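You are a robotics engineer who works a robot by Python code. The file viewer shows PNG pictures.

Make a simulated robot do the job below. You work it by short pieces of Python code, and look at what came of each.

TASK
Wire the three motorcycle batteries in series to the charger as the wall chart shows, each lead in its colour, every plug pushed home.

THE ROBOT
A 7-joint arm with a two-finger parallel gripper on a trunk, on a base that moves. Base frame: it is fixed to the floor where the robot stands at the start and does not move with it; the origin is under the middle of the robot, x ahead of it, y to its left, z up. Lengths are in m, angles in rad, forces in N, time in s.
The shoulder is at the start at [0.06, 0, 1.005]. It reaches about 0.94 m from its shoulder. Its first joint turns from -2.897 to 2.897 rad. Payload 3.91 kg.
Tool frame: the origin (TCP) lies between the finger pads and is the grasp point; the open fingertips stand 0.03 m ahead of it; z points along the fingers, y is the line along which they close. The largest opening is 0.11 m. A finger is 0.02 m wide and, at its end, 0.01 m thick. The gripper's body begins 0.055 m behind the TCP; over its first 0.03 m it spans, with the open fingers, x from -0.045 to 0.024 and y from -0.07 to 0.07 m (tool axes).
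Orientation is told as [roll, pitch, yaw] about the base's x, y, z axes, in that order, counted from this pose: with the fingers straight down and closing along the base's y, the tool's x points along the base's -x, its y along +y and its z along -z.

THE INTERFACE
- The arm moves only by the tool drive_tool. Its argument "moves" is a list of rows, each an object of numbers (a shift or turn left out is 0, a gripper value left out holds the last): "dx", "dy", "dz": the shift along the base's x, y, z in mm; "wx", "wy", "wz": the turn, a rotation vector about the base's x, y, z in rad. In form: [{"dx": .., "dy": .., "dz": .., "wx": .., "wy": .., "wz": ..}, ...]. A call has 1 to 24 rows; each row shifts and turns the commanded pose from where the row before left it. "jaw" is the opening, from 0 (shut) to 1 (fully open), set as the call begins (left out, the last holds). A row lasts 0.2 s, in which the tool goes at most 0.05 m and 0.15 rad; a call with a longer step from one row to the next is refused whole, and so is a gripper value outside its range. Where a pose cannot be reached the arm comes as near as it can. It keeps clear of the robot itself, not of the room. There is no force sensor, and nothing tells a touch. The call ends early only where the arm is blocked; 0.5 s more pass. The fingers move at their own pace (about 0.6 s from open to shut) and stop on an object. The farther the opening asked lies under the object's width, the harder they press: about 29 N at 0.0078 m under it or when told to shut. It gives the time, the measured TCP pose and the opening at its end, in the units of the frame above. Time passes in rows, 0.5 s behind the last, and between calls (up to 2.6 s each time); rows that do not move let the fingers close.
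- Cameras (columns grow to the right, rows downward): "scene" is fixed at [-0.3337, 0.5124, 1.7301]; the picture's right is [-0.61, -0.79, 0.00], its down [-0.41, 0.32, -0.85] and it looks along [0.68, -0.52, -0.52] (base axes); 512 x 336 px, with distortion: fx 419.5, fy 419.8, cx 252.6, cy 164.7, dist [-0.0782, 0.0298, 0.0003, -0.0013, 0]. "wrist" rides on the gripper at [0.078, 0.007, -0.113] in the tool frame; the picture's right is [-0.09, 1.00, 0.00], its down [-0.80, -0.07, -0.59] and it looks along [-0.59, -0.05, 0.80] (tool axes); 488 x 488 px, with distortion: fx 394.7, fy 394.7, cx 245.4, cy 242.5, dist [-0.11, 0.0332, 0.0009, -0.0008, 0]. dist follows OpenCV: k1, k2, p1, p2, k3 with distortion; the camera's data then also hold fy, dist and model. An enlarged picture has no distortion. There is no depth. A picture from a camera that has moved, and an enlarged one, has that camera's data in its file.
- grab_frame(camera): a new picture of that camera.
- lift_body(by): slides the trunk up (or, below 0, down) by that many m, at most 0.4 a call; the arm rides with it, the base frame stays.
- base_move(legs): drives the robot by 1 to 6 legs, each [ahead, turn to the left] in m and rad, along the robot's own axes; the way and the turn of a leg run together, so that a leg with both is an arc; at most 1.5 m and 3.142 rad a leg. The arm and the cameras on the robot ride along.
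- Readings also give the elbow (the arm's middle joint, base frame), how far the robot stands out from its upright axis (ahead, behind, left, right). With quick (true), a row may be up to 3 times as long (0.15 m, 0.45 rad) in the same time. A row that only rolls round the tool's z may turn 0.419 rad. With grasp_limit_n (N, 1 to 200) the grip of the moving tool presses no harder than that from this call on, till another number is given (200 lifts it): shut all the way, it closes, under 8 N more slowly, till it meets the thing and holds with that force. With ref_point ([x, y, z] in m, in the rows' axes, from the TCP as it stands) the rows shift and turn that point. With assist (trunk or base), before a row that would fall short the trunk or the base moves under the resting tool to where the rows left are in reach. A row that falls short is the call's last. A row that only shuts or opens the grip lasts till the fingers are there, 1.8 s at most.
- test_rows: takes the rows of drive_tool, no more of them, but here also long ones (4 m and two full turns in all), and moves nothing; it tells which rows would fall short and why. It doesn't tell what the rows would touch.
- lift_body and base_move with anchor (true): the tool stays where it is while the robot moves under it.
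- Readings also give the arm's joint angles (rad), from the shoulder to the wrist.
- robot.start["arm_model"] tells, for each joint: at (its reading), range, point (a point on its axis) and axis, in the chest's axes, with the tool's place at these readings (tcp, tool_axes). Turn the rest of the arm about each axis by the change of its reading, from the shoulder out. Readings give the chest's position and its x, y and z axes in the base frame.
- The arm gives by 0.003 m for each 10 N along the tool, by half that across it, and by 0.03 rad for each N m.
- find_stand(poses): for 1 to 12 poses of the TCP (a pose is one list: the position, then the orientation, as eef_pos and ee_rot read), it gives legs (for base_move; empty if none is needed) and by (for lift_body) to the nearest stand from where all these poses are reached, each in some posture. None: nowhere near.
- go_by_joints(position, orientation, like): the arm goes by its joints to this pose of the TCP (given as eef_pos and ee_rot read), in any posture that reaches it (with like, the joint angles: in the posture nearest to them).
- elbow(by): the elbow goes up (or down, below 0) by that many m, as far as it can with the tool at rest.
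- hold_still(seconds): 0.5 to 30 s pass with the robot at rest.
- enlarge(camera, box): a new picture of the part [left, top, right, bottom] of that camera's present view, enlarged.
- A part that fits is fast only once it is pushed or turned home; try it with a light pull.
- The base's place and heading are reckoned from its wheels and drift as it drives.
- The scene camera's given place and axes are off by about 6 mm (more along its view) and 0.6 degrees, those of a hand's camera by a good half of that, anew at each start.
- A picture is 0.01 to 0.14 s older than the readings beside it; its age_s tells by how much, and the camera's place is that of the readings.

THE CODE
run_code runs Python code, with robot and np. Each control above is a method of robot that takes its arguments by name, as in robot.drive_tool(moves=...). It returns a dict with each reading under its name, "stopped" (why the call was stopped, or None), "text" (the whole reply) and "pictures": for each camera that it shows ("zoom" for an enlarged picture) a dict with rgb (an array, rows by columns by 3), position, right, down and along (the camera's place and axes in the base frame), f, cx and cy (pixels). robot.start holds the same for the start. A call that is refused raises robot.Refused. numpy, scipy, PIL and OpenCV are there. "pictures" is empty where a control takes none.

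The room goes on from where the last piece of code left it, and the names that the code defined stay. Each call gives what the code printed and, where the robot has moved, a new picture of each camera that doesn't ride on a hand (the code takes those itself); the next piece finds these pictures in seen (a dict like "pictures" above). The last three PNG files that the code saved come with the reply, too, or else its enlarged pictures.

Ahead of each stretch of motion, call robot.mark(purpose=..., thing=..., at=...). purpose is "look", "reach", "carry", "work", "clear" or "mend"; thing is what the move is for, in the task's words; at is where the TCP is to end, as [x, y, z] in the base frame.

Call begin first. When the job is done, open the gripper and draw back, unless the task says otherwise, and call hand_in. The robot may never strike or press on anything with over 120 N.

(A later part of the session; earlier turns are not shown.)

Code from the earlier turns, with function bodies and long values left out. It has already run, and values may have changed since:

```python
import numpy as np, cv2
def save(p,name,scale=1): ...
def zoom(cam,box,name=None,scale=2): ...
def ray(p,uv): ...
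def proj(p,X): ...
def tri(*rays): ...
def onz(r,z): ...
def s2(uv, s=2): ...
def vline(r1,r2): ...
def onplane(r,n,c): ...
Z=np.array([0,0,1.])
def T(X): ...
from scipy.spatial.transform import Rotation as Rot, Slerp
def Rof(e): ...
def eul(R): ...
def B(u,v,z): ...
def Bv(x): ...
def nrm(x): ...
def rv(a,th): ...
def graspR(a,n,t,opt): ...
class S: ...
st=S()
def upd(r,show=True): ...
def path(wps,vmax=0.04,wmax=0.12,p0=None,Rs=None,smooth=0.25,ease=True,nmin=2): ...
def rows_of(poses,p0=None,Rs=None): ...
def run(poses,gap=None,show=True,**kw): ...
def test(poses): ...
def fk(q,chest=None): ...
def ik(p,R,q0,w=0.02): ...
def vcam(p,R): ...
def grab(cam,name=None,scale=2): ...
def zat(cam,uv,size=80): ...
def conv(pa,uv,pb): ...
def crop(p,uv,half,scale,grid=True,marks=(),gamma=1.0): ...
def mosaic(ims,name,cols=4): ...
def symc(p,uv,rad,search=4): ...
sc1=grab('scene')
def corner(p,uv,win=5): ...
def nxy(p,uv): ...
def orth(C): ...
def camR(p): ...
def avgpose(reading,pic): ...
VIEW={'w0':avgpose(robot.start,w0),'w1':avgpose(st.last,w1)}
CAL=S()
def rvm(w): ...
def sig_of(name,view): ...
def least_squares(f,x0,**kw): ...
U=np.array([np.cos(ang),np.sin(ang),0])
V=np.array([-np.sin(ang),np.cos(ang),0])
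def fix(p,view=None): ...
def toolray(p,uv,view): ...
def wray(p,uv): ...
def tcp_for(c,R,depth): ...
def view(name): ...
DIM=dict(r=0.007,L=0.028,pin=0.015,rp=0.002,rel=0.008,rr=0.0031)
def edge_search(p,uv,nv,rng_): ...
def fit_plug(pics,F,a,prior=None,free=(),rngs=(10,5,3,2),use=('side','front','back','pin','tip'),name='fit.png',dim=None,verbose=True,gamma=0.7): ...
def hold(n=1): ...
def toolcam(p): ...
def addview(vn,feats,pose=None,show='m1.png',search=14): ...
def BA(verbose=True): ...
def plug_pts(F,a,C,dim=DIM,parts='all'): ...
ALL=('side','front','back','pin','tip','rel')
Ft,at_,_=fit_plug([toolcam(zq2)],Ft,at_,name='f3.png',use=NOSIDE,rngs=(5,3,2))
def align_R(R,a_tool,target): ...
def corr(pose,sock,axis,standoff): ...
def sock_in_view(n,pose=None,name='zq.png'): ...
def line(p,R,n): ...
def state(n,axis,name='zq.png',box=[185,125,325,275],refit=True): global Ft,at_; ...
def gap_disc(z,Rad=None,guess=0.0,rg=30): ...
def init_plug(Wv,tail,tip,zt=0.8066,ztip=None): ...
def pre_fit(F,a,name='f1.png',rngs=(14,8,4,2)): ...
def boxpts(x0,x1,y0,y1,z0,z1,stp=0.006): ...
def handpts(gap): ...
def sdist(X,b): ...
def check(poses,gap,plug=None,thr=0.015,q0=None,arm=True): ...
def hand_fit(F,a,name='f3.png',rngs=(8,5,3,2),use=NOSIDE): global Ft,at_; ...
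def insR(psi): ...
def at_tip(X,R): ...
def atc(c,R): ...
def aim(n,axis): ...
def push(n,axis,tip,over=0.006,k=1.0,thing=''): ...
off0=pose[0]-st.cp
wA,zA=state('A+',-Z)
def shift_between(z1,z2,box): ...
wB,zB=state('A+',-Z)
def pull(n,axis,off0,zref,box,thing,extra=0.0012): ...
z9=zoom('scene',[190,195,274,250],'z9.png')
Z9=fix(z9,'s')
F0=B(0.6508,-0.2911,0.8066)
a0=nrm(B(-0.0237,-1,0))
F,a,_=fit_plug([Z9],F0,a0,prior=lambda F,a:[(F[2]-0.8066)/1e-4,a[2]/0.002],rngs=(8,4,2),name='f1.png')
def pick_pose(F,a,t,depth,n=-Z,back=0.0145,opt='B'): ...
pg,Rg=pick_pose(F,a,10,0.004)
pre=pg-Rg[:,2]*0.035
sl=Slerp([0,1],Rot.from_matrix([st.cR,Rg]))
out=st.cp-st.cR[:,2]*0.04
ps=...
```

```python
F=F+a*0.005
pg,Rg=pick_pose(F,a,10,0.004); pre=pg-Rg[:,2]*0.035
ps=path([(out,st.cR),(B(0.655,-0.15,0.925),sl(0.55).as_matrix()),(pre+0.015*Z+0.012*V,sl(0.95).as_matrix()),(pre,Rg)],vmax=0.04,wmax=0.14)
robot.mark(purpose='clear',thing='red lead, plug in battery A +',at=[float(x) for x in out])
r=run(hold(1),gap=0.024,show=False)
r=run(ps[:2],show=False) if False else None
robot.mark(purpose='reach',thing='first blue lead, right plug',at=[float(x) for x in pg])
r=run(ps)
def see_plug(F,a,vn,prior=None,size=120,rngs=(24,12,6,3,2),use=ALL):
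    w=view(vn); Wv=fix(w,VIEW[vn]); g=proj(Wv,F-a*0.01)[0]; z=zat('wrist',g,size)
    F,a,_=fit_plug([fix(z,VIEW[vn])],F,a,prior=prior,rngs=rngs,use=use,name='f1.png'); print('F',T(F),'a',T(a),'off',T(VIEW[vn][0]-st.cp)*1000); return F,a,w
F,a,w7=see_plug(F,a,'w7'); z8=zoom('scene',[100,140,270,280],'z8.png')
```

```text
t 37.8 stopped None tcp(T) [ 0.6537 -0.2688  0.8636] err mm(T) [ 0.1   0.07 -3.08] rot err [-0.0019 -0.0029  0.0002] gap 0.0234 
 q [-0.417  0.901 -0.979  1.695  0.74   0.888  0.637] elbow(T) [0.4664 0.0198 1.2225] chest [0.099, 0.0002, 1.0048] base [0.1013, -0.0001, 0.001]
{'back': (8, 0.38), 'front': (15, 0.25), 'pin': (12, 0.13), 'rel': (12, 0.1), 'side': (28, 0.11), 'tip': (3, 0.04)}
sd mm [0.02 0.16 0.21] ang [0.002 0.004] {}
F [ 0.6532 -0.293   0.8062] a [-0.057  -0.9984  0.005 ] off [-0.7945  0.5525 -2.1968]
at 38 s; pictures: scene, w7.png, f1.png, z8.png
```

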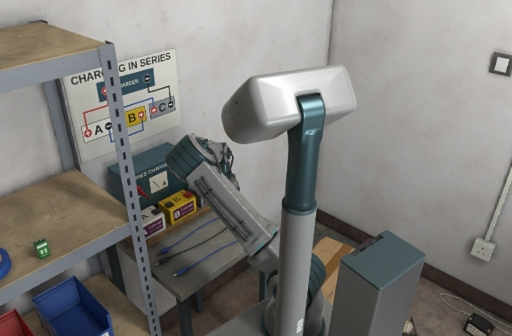

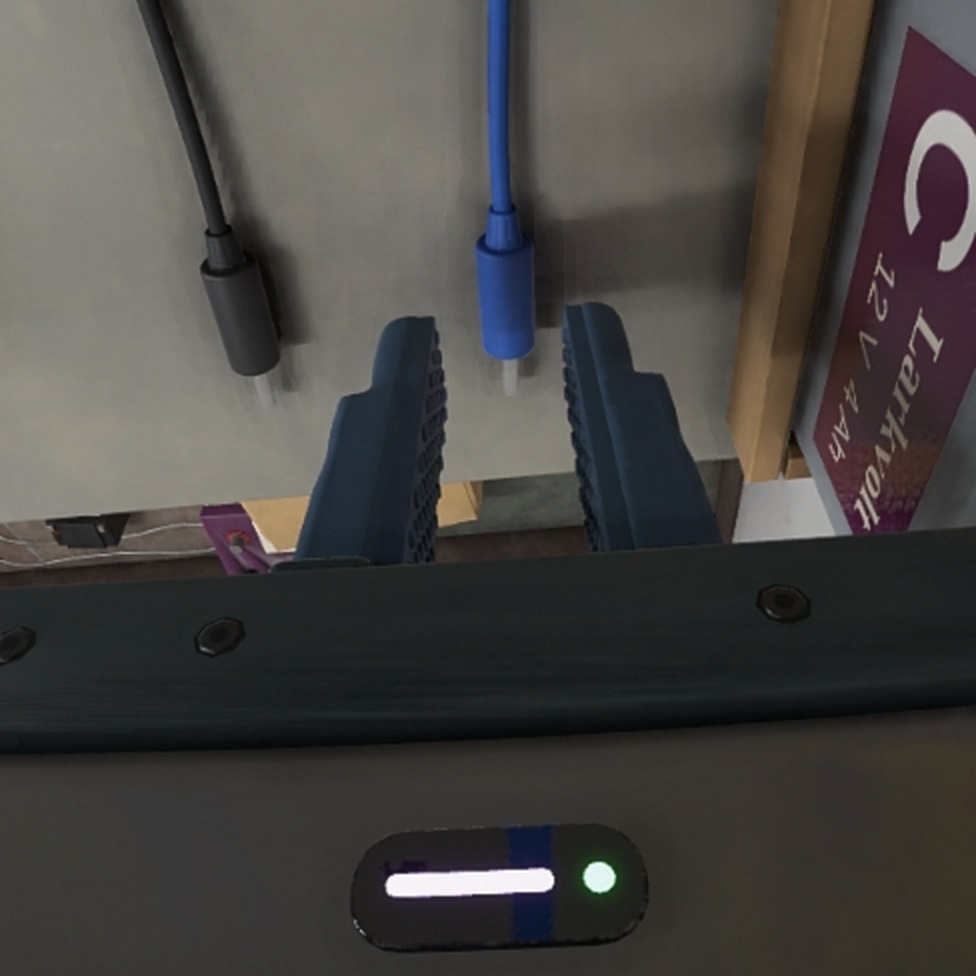

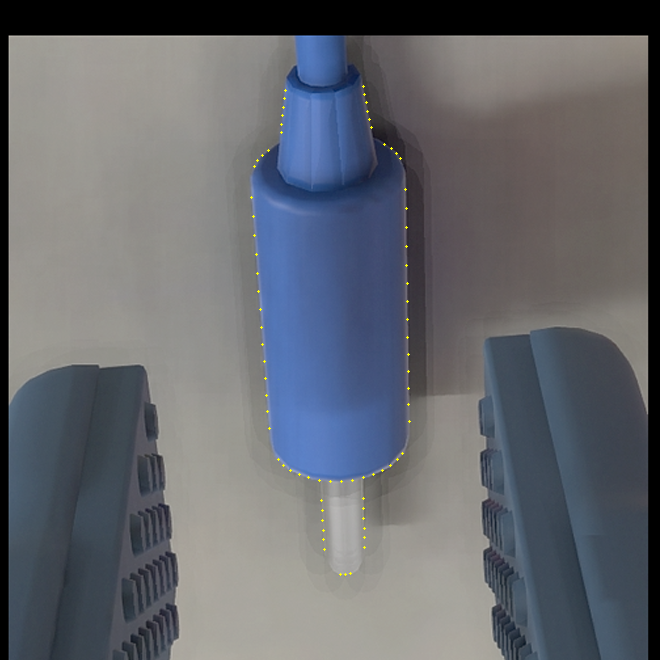

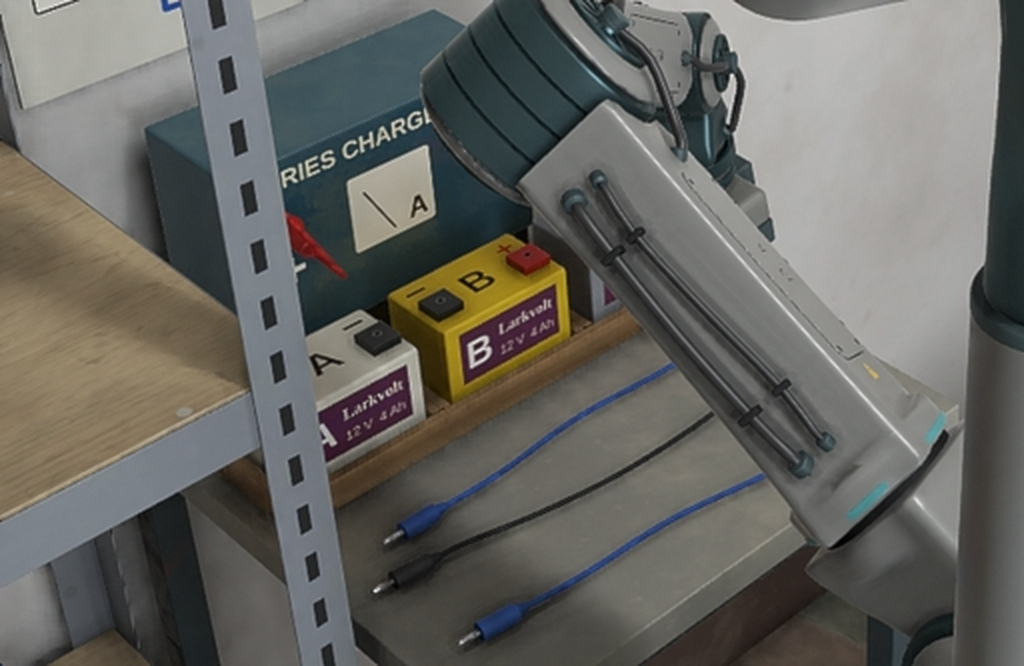

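```python
def grip(F,a,vn,t,depth,thing,n=-Z,back=0.0145,opt='B',vmax=0.014):
    pg,Rg=pick_pose(F,a,t,depth,n,back,opt); off=VIEW[vn][0]-st.cp
    robot.mark(purpose='reach',thing=thing,at=[float(x) for x in pg])
    ps=path([(pg,Rg)],vmax=vmax); check(ps,0.024,thr=0.008,arm=False)
    run(path([(pg-off,Rg)],vmax=vmax)); return pre_fit(F,a)
a=nrm([a[0],a[1],0]); F[2]=0.8064
f,b=grip(F,a,'w7',10,0.0041,'first blue lead, right plug')
if abs(f[1])<0.003 and (f-b*0.014)[2]<0.0278:
    r=run(hold(1),gap=0); hand_fit(f*[1,0,1],b*[1,0,1])
```

```text
5 rows; near: {'finger/table': (0.6, 4)}
t 38.9 stopped None tcp(T) [ 0.6543 -0.2739  0.8317] err mm(T) [-0.78  0.74 -2.4 ] rot err [-0.0015 -0.0009  0.0026] gap 0.0234 
 q [-0.382  0.955 -0.937  1.686  0.777  0.846  0.648] elbow(T) [0.4799 0.0127 1.2049] chest [0.0991, 0.0002, 1.0048] base [0.1013, -0.0001, 0.001]
{'back': (8, 0.19), 'front': (15, 0.83), 'pin': (12, 0.04), 'rel': (12, 0.08), 'side': (28, 0.19), 'tip': (3, 0.04)}
sd mm [0.13 0.02 0.2 ] ang [0.002 0.003] {}
in tool F [-0.0147 -0.0005  0.0294] a [-0.9862  0.0004  0.1656] tilt 9.5 centre [-0.001  -0.0005  0.0271] pose-cmd [-1.3299  0.7445 -1.6983]
t 39.5 stopped None tcp(T) [ 0.6543 -0.274   0.8315] err mm(T) [-0.8   0.64 -2.6 ] rot err [-0.0035 -0.0008  0.0026] gap 0.0113 
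 q [-0.382  0.955 -0.937  1.686  0.777  0.846  0.648] elbow(T) [0.4799 0.0127 1.2049] chest [0.0991, 0.0002, 1.0048] base [0.1013, -0.0001, 0.001]
{'back': (8, 0.35), 'front': (15, 0.49), 'pin': (12, 0.03), 'rel': (12, 0.03), 'tip': (3, 0.04)}
sd mm [0.17 0.02 0.27] ang [0.003 0.004] {}
Ft [-0.0145  0.0001  0.029 ] a [-0.986   0.0033  0.1665] tilt 9.6 tip [-0.0298  0.0001  0.0316]
at 40 s; pictures: scene, f1.png, f3.png
```

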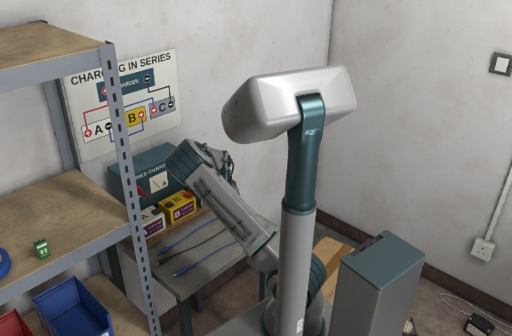

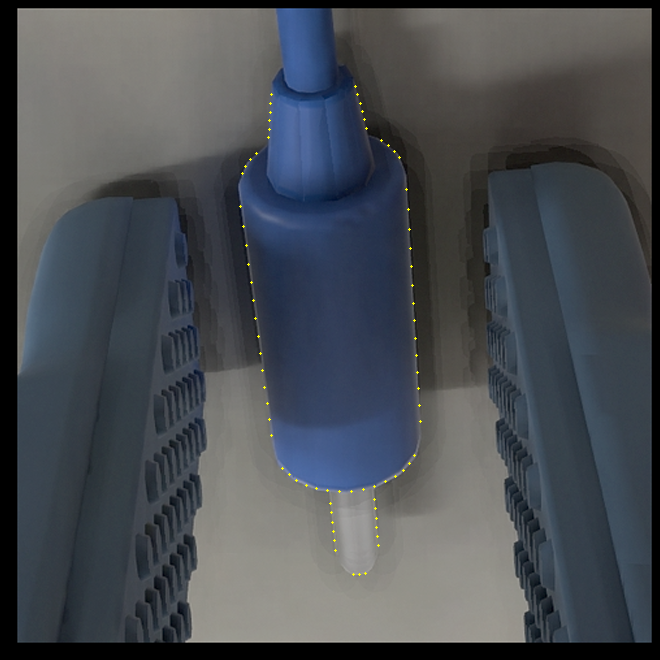

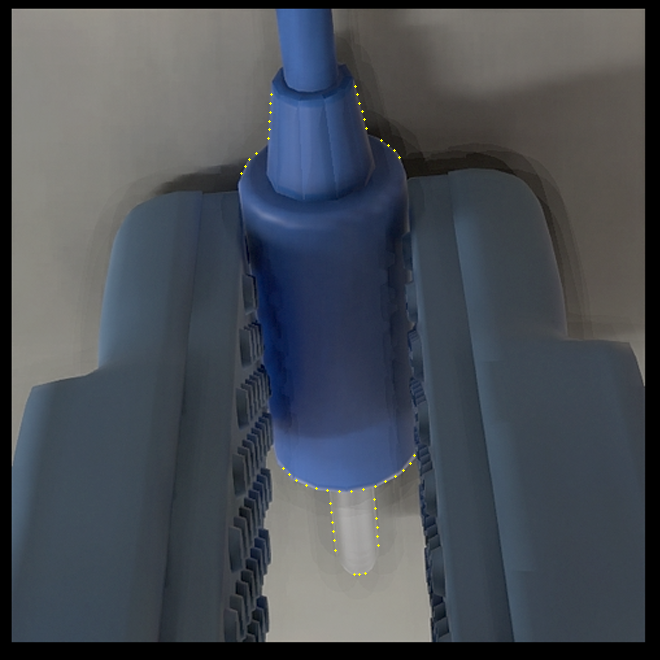

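```python
off=np.array(B(-0.0011,0.0009,-0.0017))
Ri=insR(45); hov=at_tip(CAL.X['B+']+0.009*Z,Ri)-off; sl=Slerp([0,1],Rot.from_matrix([st.cR,Ri]))
ps=path([(st.cp+0.035*Z,st.cR),atc(B(0.660,-0.25,0.90),sl(0.45).as_matrix()),atc(B(0.70,-0.205,0.945),sl(0.92).as_matrix()),(hov+0.008*Z-0.008*nrm(U+V),Ri),(hov,Ri)],vmax=0.025,wmax=0.12)
check(ps,0.012,(Ft,at_)); test(ps)
robot.mark(purpose='carry',thing='first blue lead, plug for battery B +',at=[float(x) for x in hov])
r=run(ps)
pose,tip=aim('B+',-Z); z8=zoom('scene',[100,140,270,280],'z8.png'); wa=grab('wrist','wa.png')
```

```text
19 rows; near: {'plug/table': (11.0, 0), 'plug/tB+': (11.3, 18), 'housing/batt': (11.6, 0), 'finger/table': (12.5, 0)}
 q end [ 0.17  0.84 -0.39  1.75  1.79  1.56  0.63  0.  ] max step [0.06 0.04 0.04 0.02 0.08 0.06 0.02] max err 0.0
every row is in reach
t 43.7 stopped None tcp(T) [ 0.7272 -0.1875  0.9379] err mm(T) [-1.72 -0.08 -1.21] rot err [ 0.      0.0062 -0.0019] gap 0.0113 
 q [ 0.173  0.841 -0.382  1.752  1.784  1.559  0.634] elbow(T) [ 0.4427 -0.1406  1.2312] chest [0.099, -0.0007, 1.0054] base [0.1013, -0.0001, 0.001]
{'back': (8, 0.24), 'front': (15, 0.3), 'pin': (12, 0.24), 'rel': (12, 0.04), 'tip': (3, 0.26)}
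sd mm [0.16 0.02 0.24] ang [0.003 0.004] {}
Ft [-0.0146  0.0001  0.029 ] a [-0.9877  0.0025  0.1564] tilt 9.0 tip [-0.0299  0.0001  0.0315]
sym 0.99 shift mm [-0.3541  0.5296  0.1343]
tip-socket mm [-1.0435 -1.1153  9.7746] axis [-0.0129 -0.0066 -0.9999] pose-cmd [-1.8672 -0.1009 -0.7789]
at 44 s; pictures: scene, zq.png, z8.png, wa.png
```

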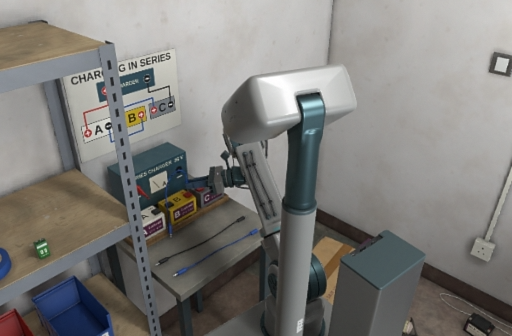

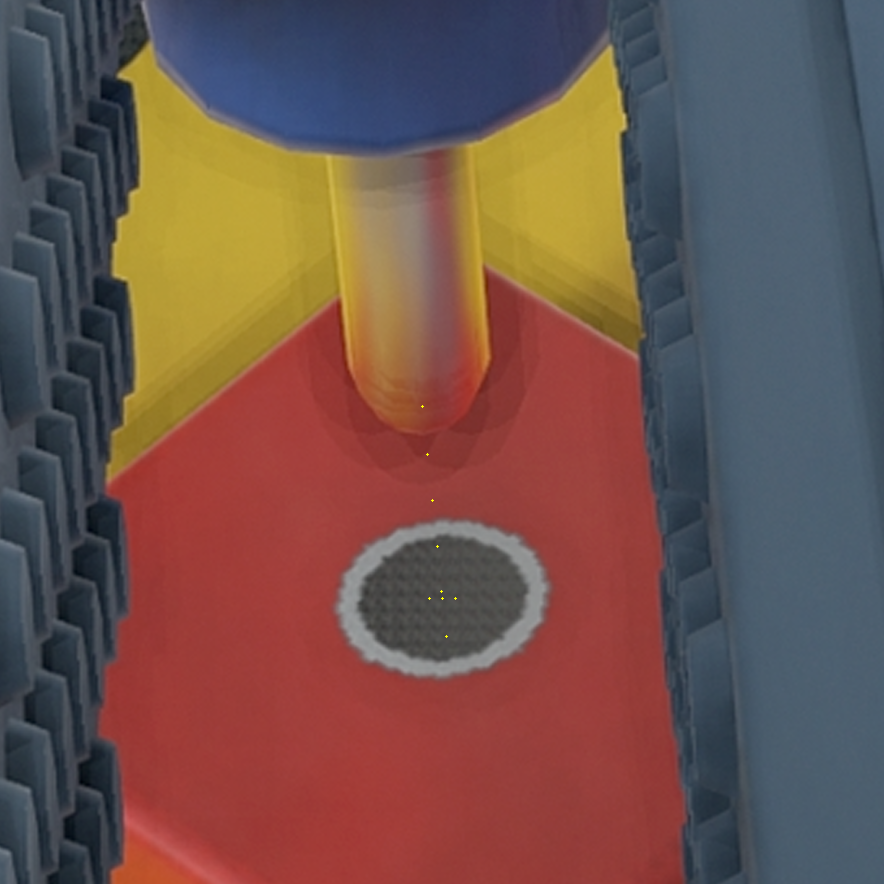

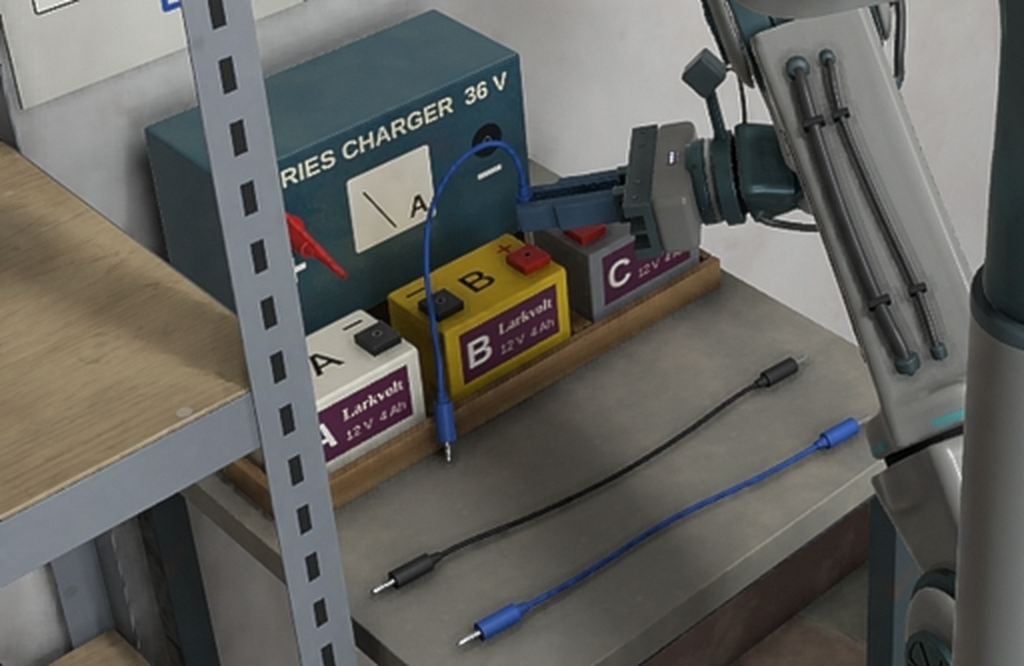

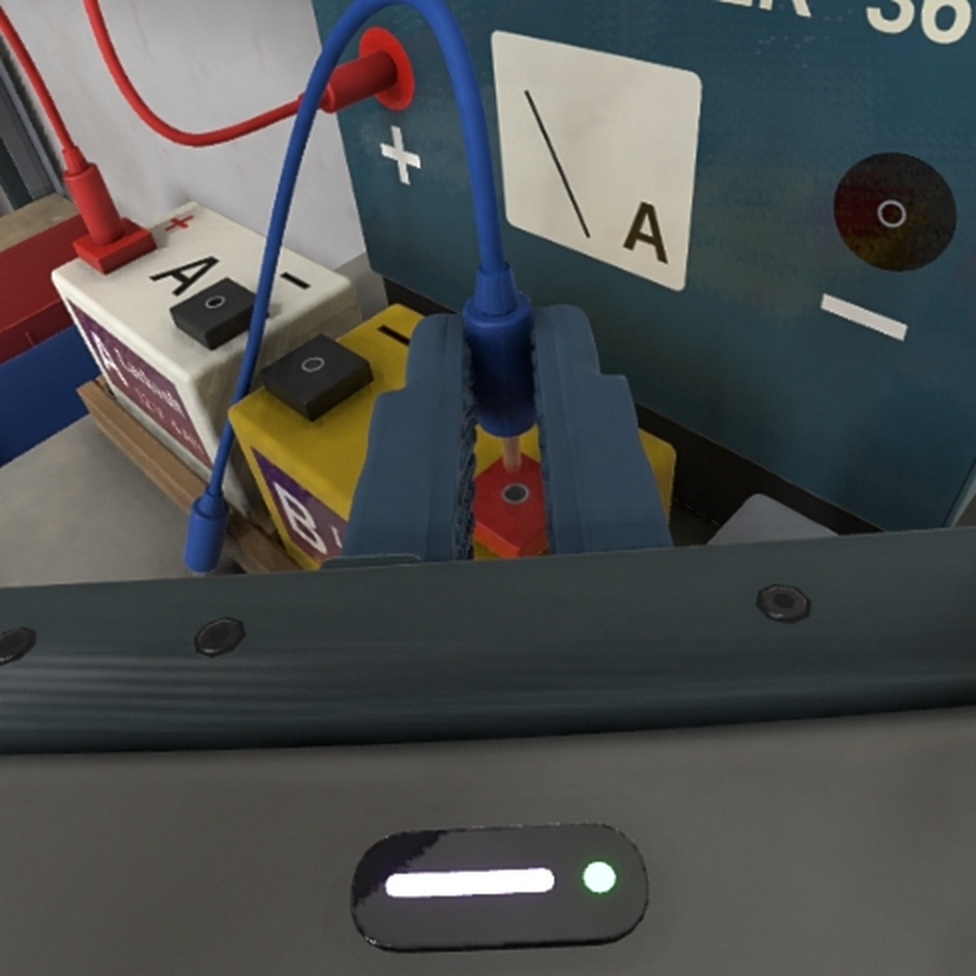

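```python
addview('w8',['A-','B-','B+','ch-'],search=25); sol=BA(2)
pose=CAL.vv['w8']; tip=pose[0]+pose[1]@(Ft+at_*DIM['pin']); print('tip-socket mm',T(tip-CAL.X['B+'])*1000,'axis',T(pose[1]@at_),'pose-cmd',T(pose[0]-st.cp)*1000)
Wa=fix(wa,'w8'); Z8=fix(z8,'s')
print('hang tail',T(tri(ray(Wa,s2((216,487))),ray(Z8,s2((443,399))))[0]),'tip on table?',T(onz(ray(Z8,s2((449,461))),0.8)))
```

```text
A- [ 1.8 -0.8] 1.0
B- [ 4.7 -0.1] 0.99
B+ [8.8 1.6] 0.99
ch- [13.   0.9] 0.96
rms 0.35 max 1.9 wrist [-0.004  -0.0028  0.0006 -0.0008 -0.0094 -0.0036] odo [-0.0001 -0.0001 -0.0003]
w8 [-0.0001  0.0004 -0.0001 -0.0006 -0.0003 -0.0001]
A+ [0.7464 0.0464 0.8937] [0.44 0.43 0.47]
A- [ 0.7465 -0.0335  0.8937] [0.43 0.41 0.48]
B- [ 0.7465 -0.0884  0.8937] [0.42 0.41 0.47]
B+ [ 0.7466 -0.1684  0.8937] [0.44 0.44 0.47]
C+ [ 0.7465 -0.2233  0.8937] [0.54 0.49 0.48]
C- [ 0.7466 -0.3032  0.8937] [0.6  0.58 0.48]
ch+ [ 0.8373 -0.0267  0.9383] [0.51 0.43 0.5 ]
ch- [ 0.8374 -0.2065  0.9383] [0.59 0.48 0.5 ]
big []
tip-socket mm [-0.9226 -0.93    9.5917] axis [-0.0127 -0.0072 -0.9999] pose-cmd [-1.5022 -0.2554 -1.0587]
hang tail [ 0.7121 -0.0559  0.8438] tip on table? [ 0.6954 -0.0463  0.8   ]
at 44 s; pictures: m1.png
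```

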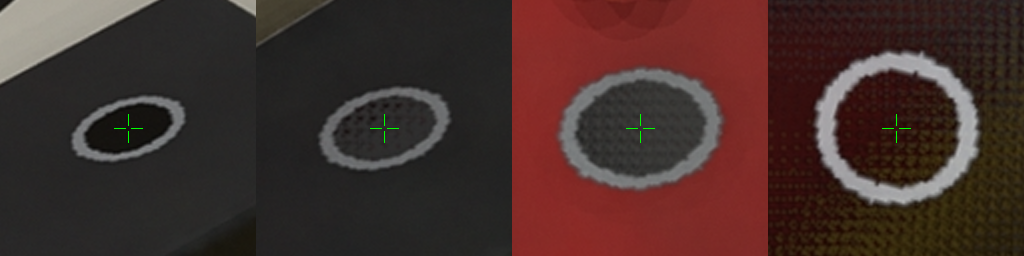

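```python
def push(n,axis,pose,over=0.0075,k=1.0,thing=''):
    global off0
    tipt=Ft+at_*DIM['pin']; tip=pose[0]+pose[1]@tipt; off0=pose[0]-st.cp
    Rt=align_R(pose[1],at_,axis); dR=rvm(0.7*Rot.from_matrix(Rt@pose[1].T).as_rotvec()); R=dR@st.cR
    base=st.cp+pose[1]@tipt-dR@pose[1]@tipt
    d=CAL.X[n]-tip; h=d@axis; lat=(d-h*axis)*k
    p0=base+lat+axis*(h-0.002); p1=base+lat+axis*(h+DIM['pin']+over)
    robot.mark(purpose='work',thing=thing,at=[float(x) for x in p0+axis*(0.002+DIM['pin'])])
    return run([(base+lat+axis*(h-0.002)*0.5,R),(p0,R)]+[(p0+(p1-p0)*j/7,R) for j in range(1,8)])
r=push('B+',-Z,pose,k=1.05,thing='first blue lead, push the plug home in battery B +')
wA,zA=state('B+',-Z); z8=zoom('scene',[130,160,230,250],'z8.png')
```

```text
t 46.2 stopped None tcp(T) [ 0.7275 -0.1868  0.9118] err mm(T) [-2.06 -0.22  5.53] rot err [ 0.0034 -0.0147 -0.0007] gap 0.0113 
 q [ 0.192  0.904 -0.354  1.74   1.81   1.576  0.567] elbow(T) [ 0.453  -0.1505  1.2132] chest [0.098, 0.001, 1.0052] base [0.1013, -0.0001, 0.001]
slip mm [-0.11 -0.04  0.17] | face - socket mm [-0.16  0.59 -1.29] pose-cmd [-2.19  0.02  4.85] rot [ 0.004  -0.0139 -0.0013]
at 46 s; pictures: scene, zq.png, z8.png
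```

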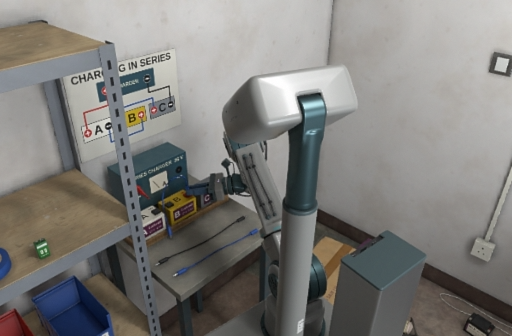

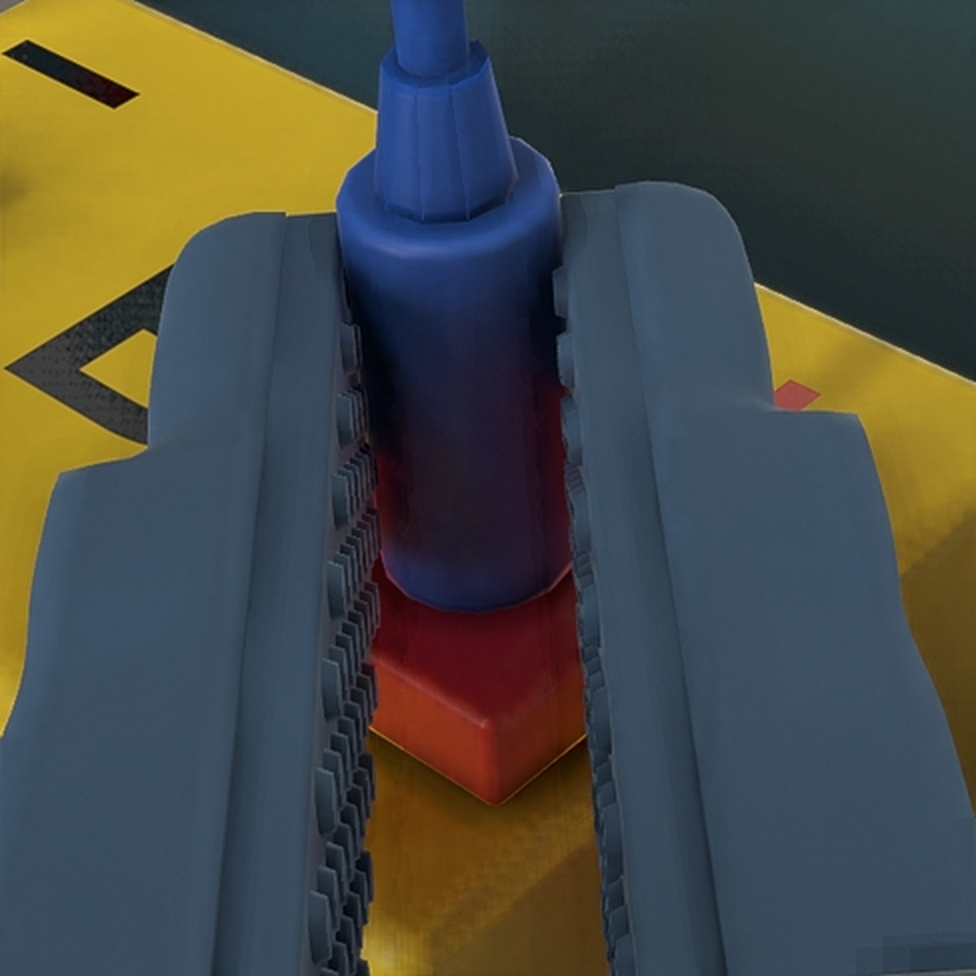

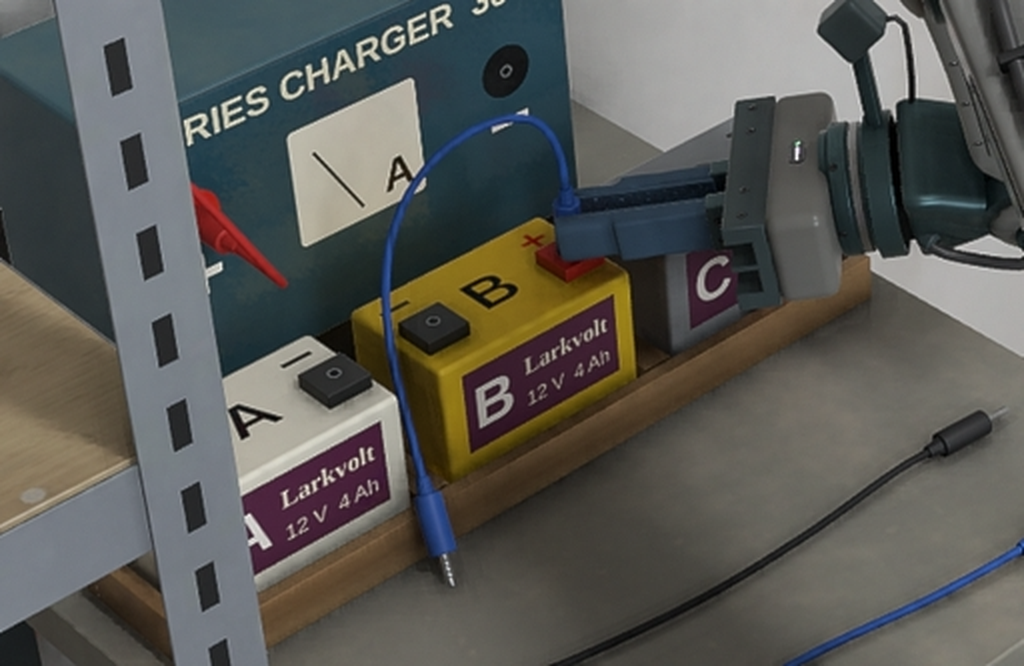

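```python
zC=pull('B+',-Z,off0,zA,(200,335,285,410),'first blue lead, light pull on the plug in battery B +')
wa=grab('wrist','wa.png'); z9=zat('scene',conv(z8,s2((432,520)),sc1),84); save(z9,'z9.png',2)
```

```text
dev 5.91
t 47.1 stopped None tcp(T) [ 0.7278 -0.1865  0.9122] err mm(T) [-1.7   0.12 -1.18] rot err [-0.0045 -0.0011 -0.004 ] gap 0.0113 
 q [ 0.188  0.892 -0.358  1.747  1.803  1.562  0.574] elbow(T) [ 0.4504 -0.1483  1.2153] chest [0.0992, -0.0009, 1.0047] base [0.1013, -0.0001, 0.001]
slip mm [-0.06 -0.05 -0.03] | face - socket mm [ 0.18 -0.19 -0.86] pose-cmd [-1.53 -0.4  -1.5 ] rot [-0.0049 -0.0009 -0.0048]
gap change (0.24, np.int64(0), 0.99)
at 47 s; pictures: scene, zq.png, wa.png, z9.png
```

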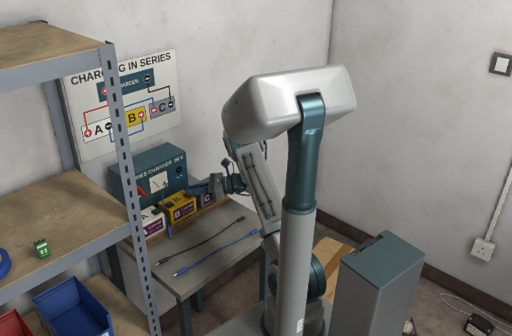

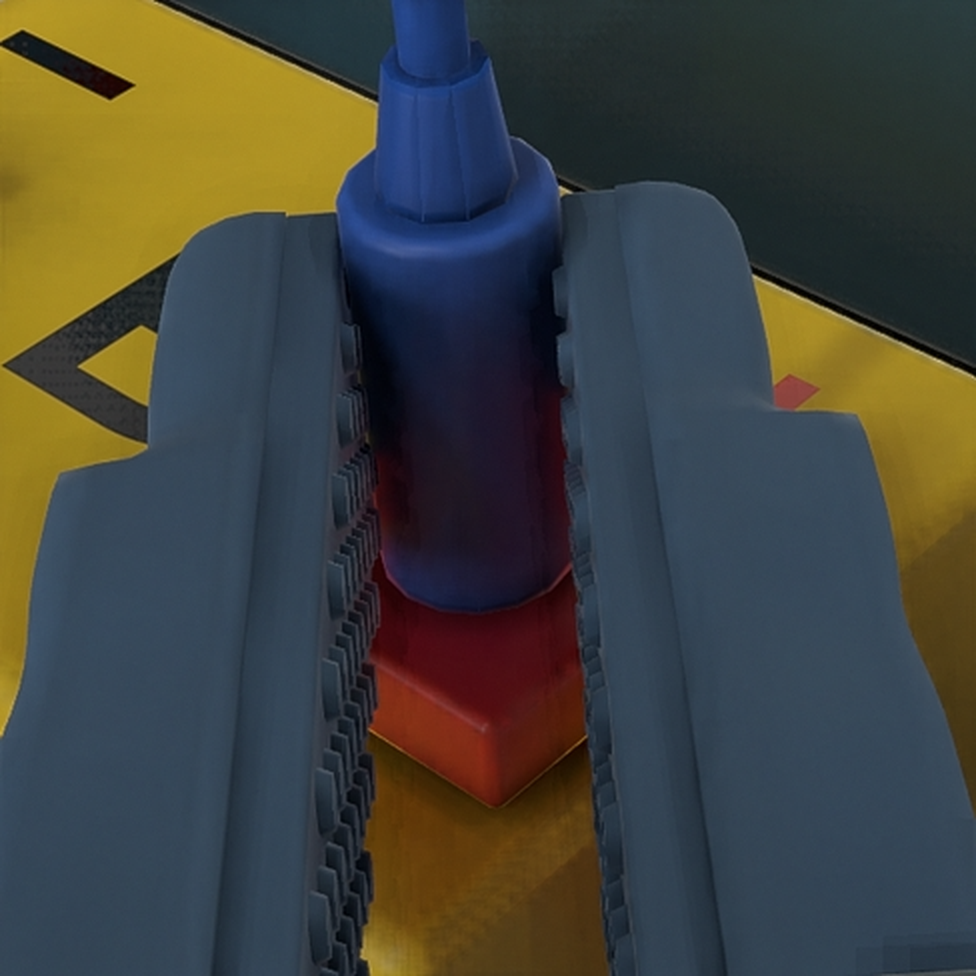

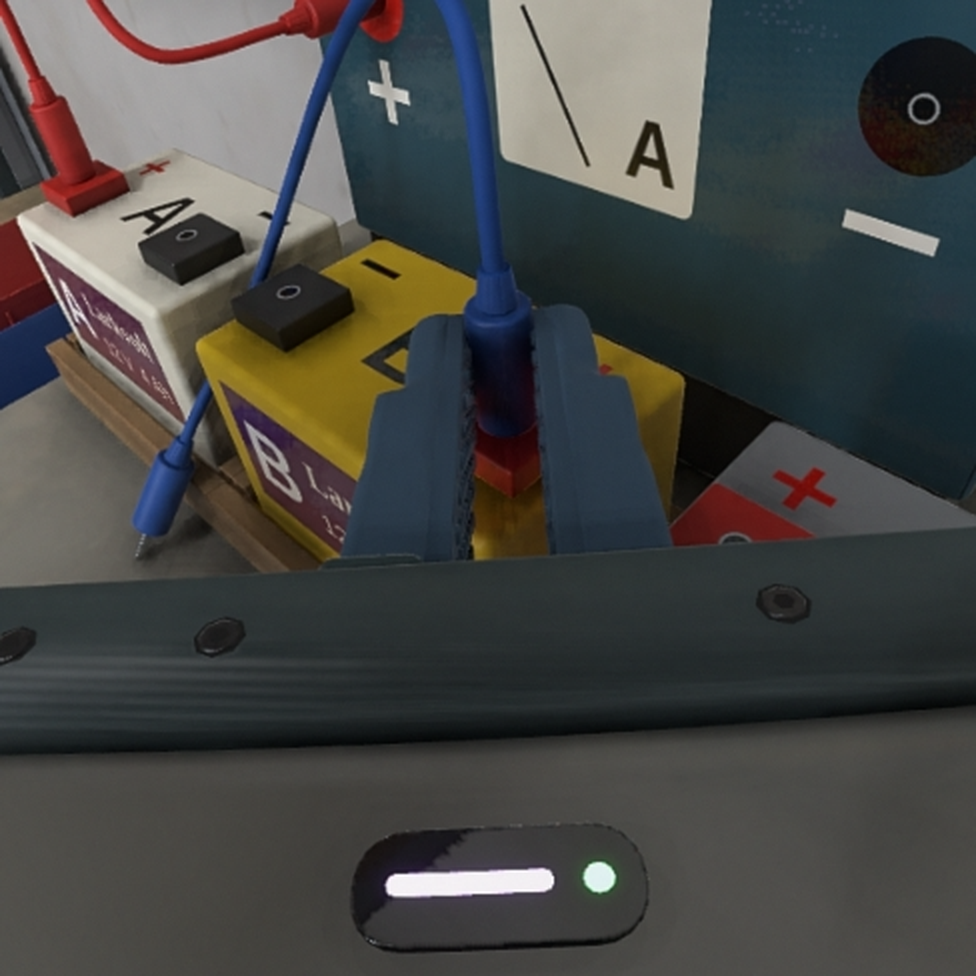

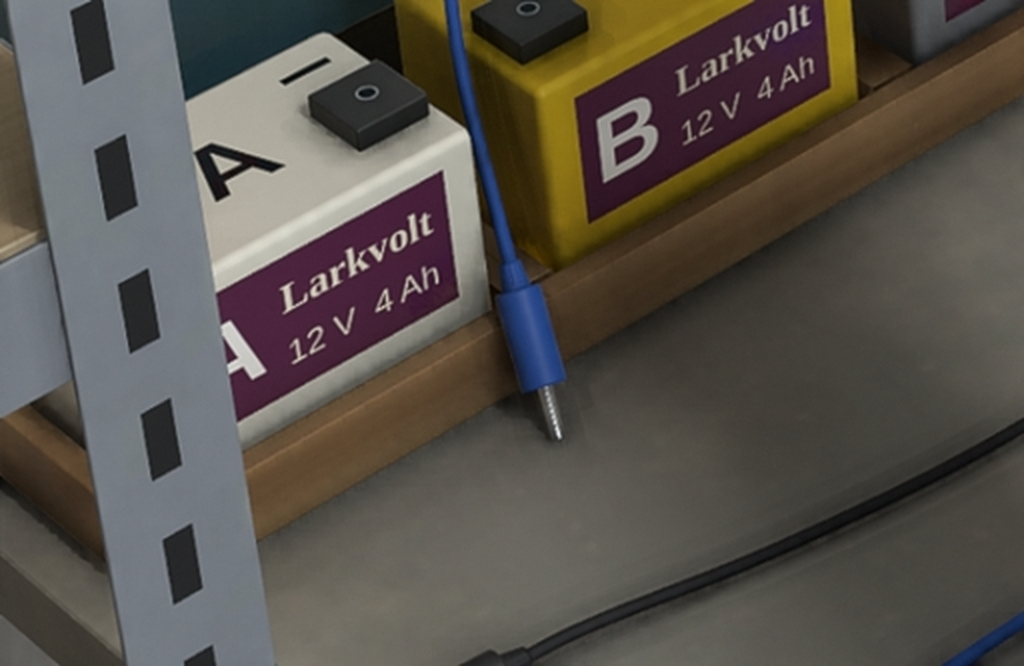

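```python
pose=avgpose(st.last,wa); Wa=fix(wa,pose); Z9=fix(z9,'s')
tl,e1=tri(ray(Wa,s2((183,441))),ray(Z9,s2((511,263)))); tp_,e2=tri(ray(Wa,s2((139,557))),ray(Z9,s2((559,440)))); print(T(tl),T(tp_),e1,e2,np.linalg.norm(tl-tp_))
a=nrm(tp_-tl); F=(tl+tp_)/2+a*0.0102
zw=zat('wrist',s2((165,495)),84); Z9['rs']=0.5
F,a,_=fit_plug([fix(zw,pose),Z9],F,a,use=ALL,rngs=(10,6,3,2),name='f1.png'); print('F',T(F),'a',T(a),'centre',T(F-a*0.014),'lean',np.degrees(np.arccos(-a[2])))
Fh,ah=F.copy(),a.copy()
for psi in (0,15,25,35):
  for t in (0,10):
    n=U*np.cos(np.radians(psi))+V*np.sin(np.radians(psi)); pg,Rg=pick_pose(F,a,t,0.005,n)
    print(psi,t,'z',T(Rg[:,2])); check(path([(st.cp-st.cR[:,2]*0.05,st.cR),(pg-Rg[:,2]*0.05,Rg),(pg,Rg)]),0.024,thr=0.012)
```

```text
[ 0.714  -0.0518  0.8413] [ 0.6848 -0.0414  0.8008] [1.4947976140805967e-05, 1.494797614102123e-05] [0.00015302461866429013, 0.00015302461866421342] 0.05104336778779339
{'back': (8, 0.5), 'front': (15, 0.76), 'pin': (12, 0.27), 'rel': (12, 0.02), 'side': (28, 0.5), 'tip': (3, 0.2)}
{'back': (8, 1.0), 'front': (15, 0.5), 'pin': (12, 0.88), 'rel': (12, 0.87), 'side': (28, 0.25), 'tip': (3, 1.25)}
sd mm [0.02 0.06 0.05] ang [0.002 0.002] {}
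F [ 0.6935 -0.0444  0.8128] a [-0.5808  0.2122 -0.7859] centre [ 0.7017 -0.0474  0.8238] lean 38.19662973781774
0 0 z [ 0.814   0.1514 -0.5607]
12 rows; near: {'finger/tray': (0.5, 11), 'finger/batt': (7.4, 3), 'finger/table': (7.9, 11), 'finger/tB+': (8.8, 0), 'finger/tC+': (10.8, 1)}
 q end [-0.28  0.66 -0.3   2.31  2.66  0.86  0.63  0.  ] max step [0.08 0.05 0.02 0.12 0.15 0.1  0.01] max err 0.0
0 10 z [ 0.7008  0.1859 -0.6887]
13 rows; near: {'finger/tray': (0.3, 12), 'finger/batt': (7.4, 3), 'finger/table': (8.4, 12), 'finger/tB+': (8.6, 0), 'finger/tC+': (11.0, 1)}
 q end [-0.31  0.61 -0.36  2.23  2.37  0.65  0.9   0.  ] max step [0.07 0.05 0.02 0.1  0.08 0.13 0.05] max err 0.0
15 0 z [ 0.7791  0.4246 -0.4612]
10 rows; near: {'finger/tray': (-3.2, 9), 'finger/batt': (4.5, 9), 'finger/table': (5.2, 9), 'finger/tB+': (9.1, 0), 'finger/tC+': (10.2, 1)}
 q end [-0.1   0.74 -0.28  2.23  2.25  1.1   0.79  0.  ] max step [0.05 0.04 0.03 0.11 0.09 0.08 0.04] max err 0.0
15 10 z [ 0.6664  0.455  -0.5906]
11 rows; near: {'finger/tray': (-4.4, 10), 'finger/batt': (3.8, 10), 'finger/table': (5.5, 10), 'finger/tB+': (8.9, 0), 'finger/tC+': (10.4, 1)}
 q end [-0.16  0.7  -0.36  2.15  2.01  0.96  1.02  0.  ] max step [0.06 0.04 0.02 0.09 0.05 0.1  0.08] max err 0.0
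25 0 z [ 0.7255  0.5728 -0.3815]
10 rows; near: {'finger/tray': (-4.7, 9), 'finger/batt': (1.9, 9), 'finger/table': (4.0, 9), 'housing/table': (8.3, 9), 'finger/tB+': (8.7, 0), 'finger/tC+': (9.9, 1)}
 q end [-0.03  0.81 -0.28  2.14  2.05  1.25  0.86  0.  ] max step [0.04 0.03 0.03 0.09 0.06 0.06 0.05] max err 0.0
25 10 z [ 0.6136  0.6009 -0.5122]
10 rows; near: {'finger/tray': (-5.6, 9), 'finger/batt': (1.3, 9), 'finger/table': (4.1, 9), 'finger/tB+': (9.2, 0), 'finger/tC+': (10.0, 1)}
 q end [-0.09  0.78 -0.36  2.07  1.86  1.15  1.05  0.  ] max step [0.05 0.03 0.03 0.07 0.04 0.08 0.09] max err 0.0
35 0 z [ 0.656   0.6936 -0.2976]
10 rows; near: {'finger/tray': (-6.8, 9), 'housing/table': (-1.6, 9), 'finger/batt': (-0.2, 9), 'finger/table': (3.2, 9), 'finger/tB+': (8.5, 0), 'finger/tC+': (9.5, 1)}
 q end [ 0.03  0.89 -0.27  2.04  1.91  1.38  0.91  0.  ] max step [0.03 0.02 0.03 0.06 0.05 0.04 0.06] max err 0.0
35 10 z [ 0.5452  0.7199 -0.4295]
10 rows; near: {'finger/tray': (-6.4, 9), 'finger/batt': (-0.7, 9), 'finger/table': (3.2, 9), 'finger/tB+': (8.9, 0), 'finger/tC+': (9.8, 1), 'housing/table': (10.6, 9)}
 q end [-0.03  0.85 -0.35  1.97  1.75  1.31  1.07  0.  ] max step [0.04 0.02 0.02 0.05 0.04 0.05 0.09] max err 0.0
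at 47 s; pictures: f1.png
```

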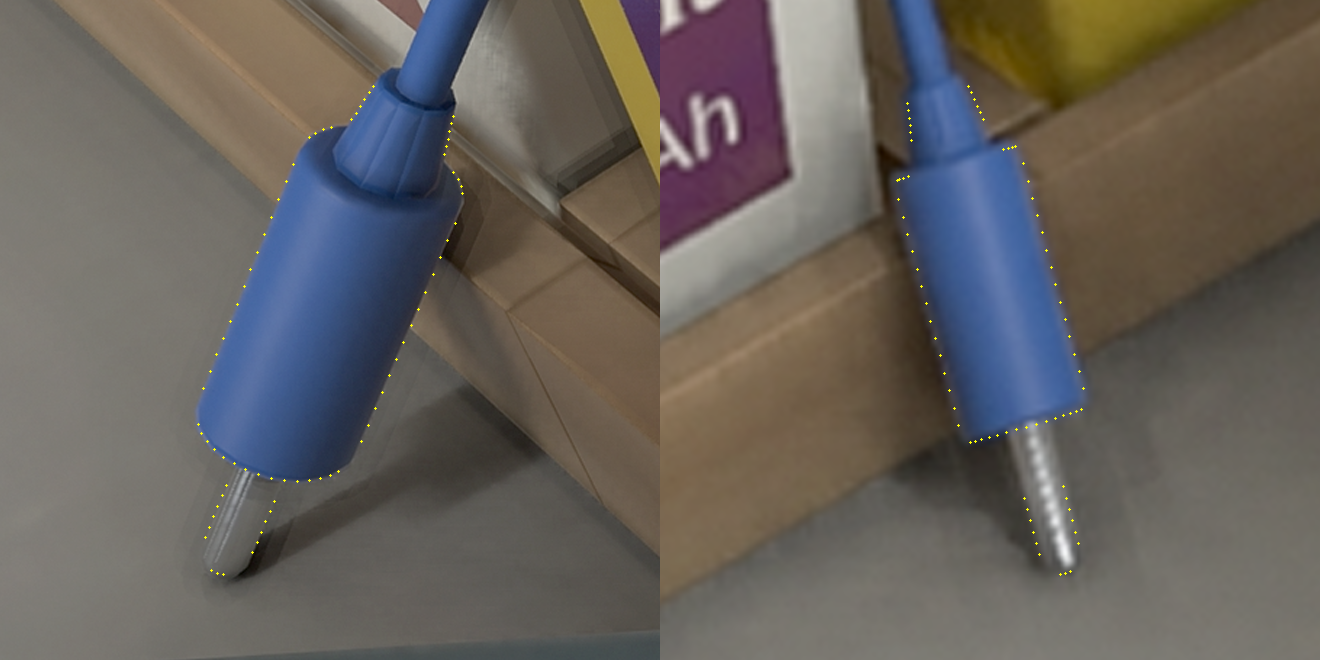

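```python
Z8=fix(z8,'s'); o,d1=ray(Z8,s2((283,284))); _,d2=ray(Z8,s2((240,243))); nn=nrm(np.cross(d1,d2))
for uv in [(285,23),(240,37),(200,50),(165,56),(135,48),(110,28),(95,2)]: print(T(onplane(ray(Wa,s2(uv)),nn,nn@o)))
o,d=ray(Z8,s2((284,285))); 
for uv in [(165,56),(135,48),(110,28)]: X,e=tri((o,d),ray(Wa,s2(uv))); print('turn',T(X),np.round(e,4))
W8=fix(w3_ if False else wa,pose)
z10=zoom('scene',[120,150,204,205],'z9.png')
```

```text
[ 0.8012 -0.0289  0.9394]
[ 0.7861 -0.027   0.9394]
[ 0.7731 -0.0254  0.9392]
[ 0.763  -0.0235  0.9404]
[ 0.7564 -0.0205  0.9442]
[ 0.753  -0.0166  0.9502]
[ 0.7529 -0.0128  0.9566]
turn [ 0.7624 -0.0239  0.94  ] [0.0007 0.0007]
turn [ 0.7563 -0.0205  0.9441] [0.0002 0.0002]
turn [ 0.7517 -0.0175  0.9493] [0.0014 0.0014]
at 47 s; pictures: z9.png
```

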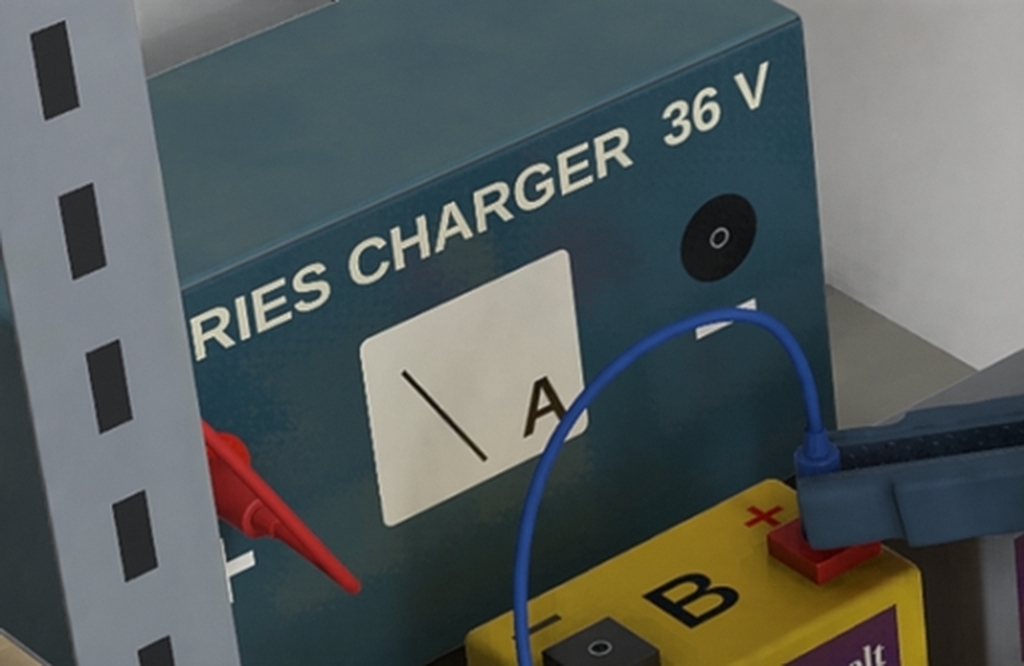

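```python
n1=U*np.cos(np.radians(-1))+V*np.sin(np.radians(-1)); pg,Rg=pick_pose(Fh,ah,10,0.0042,n1); pre=pg-Rg[:,2]*0.035
sl=Slerp([0,1],Rot.from_matrix([st.cR,Rg])); out=st.cp-st.cR[:,2]*0.04+0.003*Z
ps=path([(out,st.cR),(B(0.665,-0.13,0.905),sl(0.55).as_matrix()),(pre-off,Rg)],vmax=0.035,wmax=0.12,smooth=0.2); check(ps,0.024); test(ps)
robot.mark(purpose='clear',thing='first blue lead, plug in battery B +',at=[float(x) for x in out])
r=run(hold(1),gap=0.024,show=False)
robot.mark(purpose='reach',thing='first blue lead, free plug',at=[float(x) for x in pg])
r=run(ps)
F,a,w9=see_plug(Fh,ah,'w9'); z8=zoom('scene',[100,140,270,280],'z8.png')
```

```text
11 rows; near: {'finger/tB+': (9.2, 0), 'finger/batt': (9.7, 3), 'finger/tC+': (12.8, 0)}
 q end [-0.31  0.51 -0.37  2.31  2.34  0.6   0.89  0.  ] max step [0.07 0.06 0.02 0.11 0.09 0.14 0.05] max err 0.0
every row is in reach
t 50.5 stopped None tcp(T) [ 0.6595 -0.0583  0.8667] err mm(T) [-0.95  0.18 -1.4 ] rot err [ 0.0014  0.0036 -0.0034] gap 0.0235 
 q [-0.312  0.506 -0.37   2.314  2.356  0.606  0.883] elbow(T) [ 0.3695 -0.0109  1.3185] chest [0.099, -0.0007, 1.0046] base [0.1013, -0.0001, 0.001]
{'back': (8, 0.39), 'front': (15, 0.26), 'pin': (12, 0.04), 'rel': (12, 0.62), 'side': (28, 0.02), 'tip': (3, 0.26)}
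sd mm [0.07 0.08 0.25] ang [0.004 0.001] {}
F [ 0.6938 -0.0459  0.813 ] a [-0.5891  0.1988 -0.7832] off [-1.3838  0.1736 -1.594 ]
at 51 s; pictures: scene, w9.png, f1.png, z8.png
```

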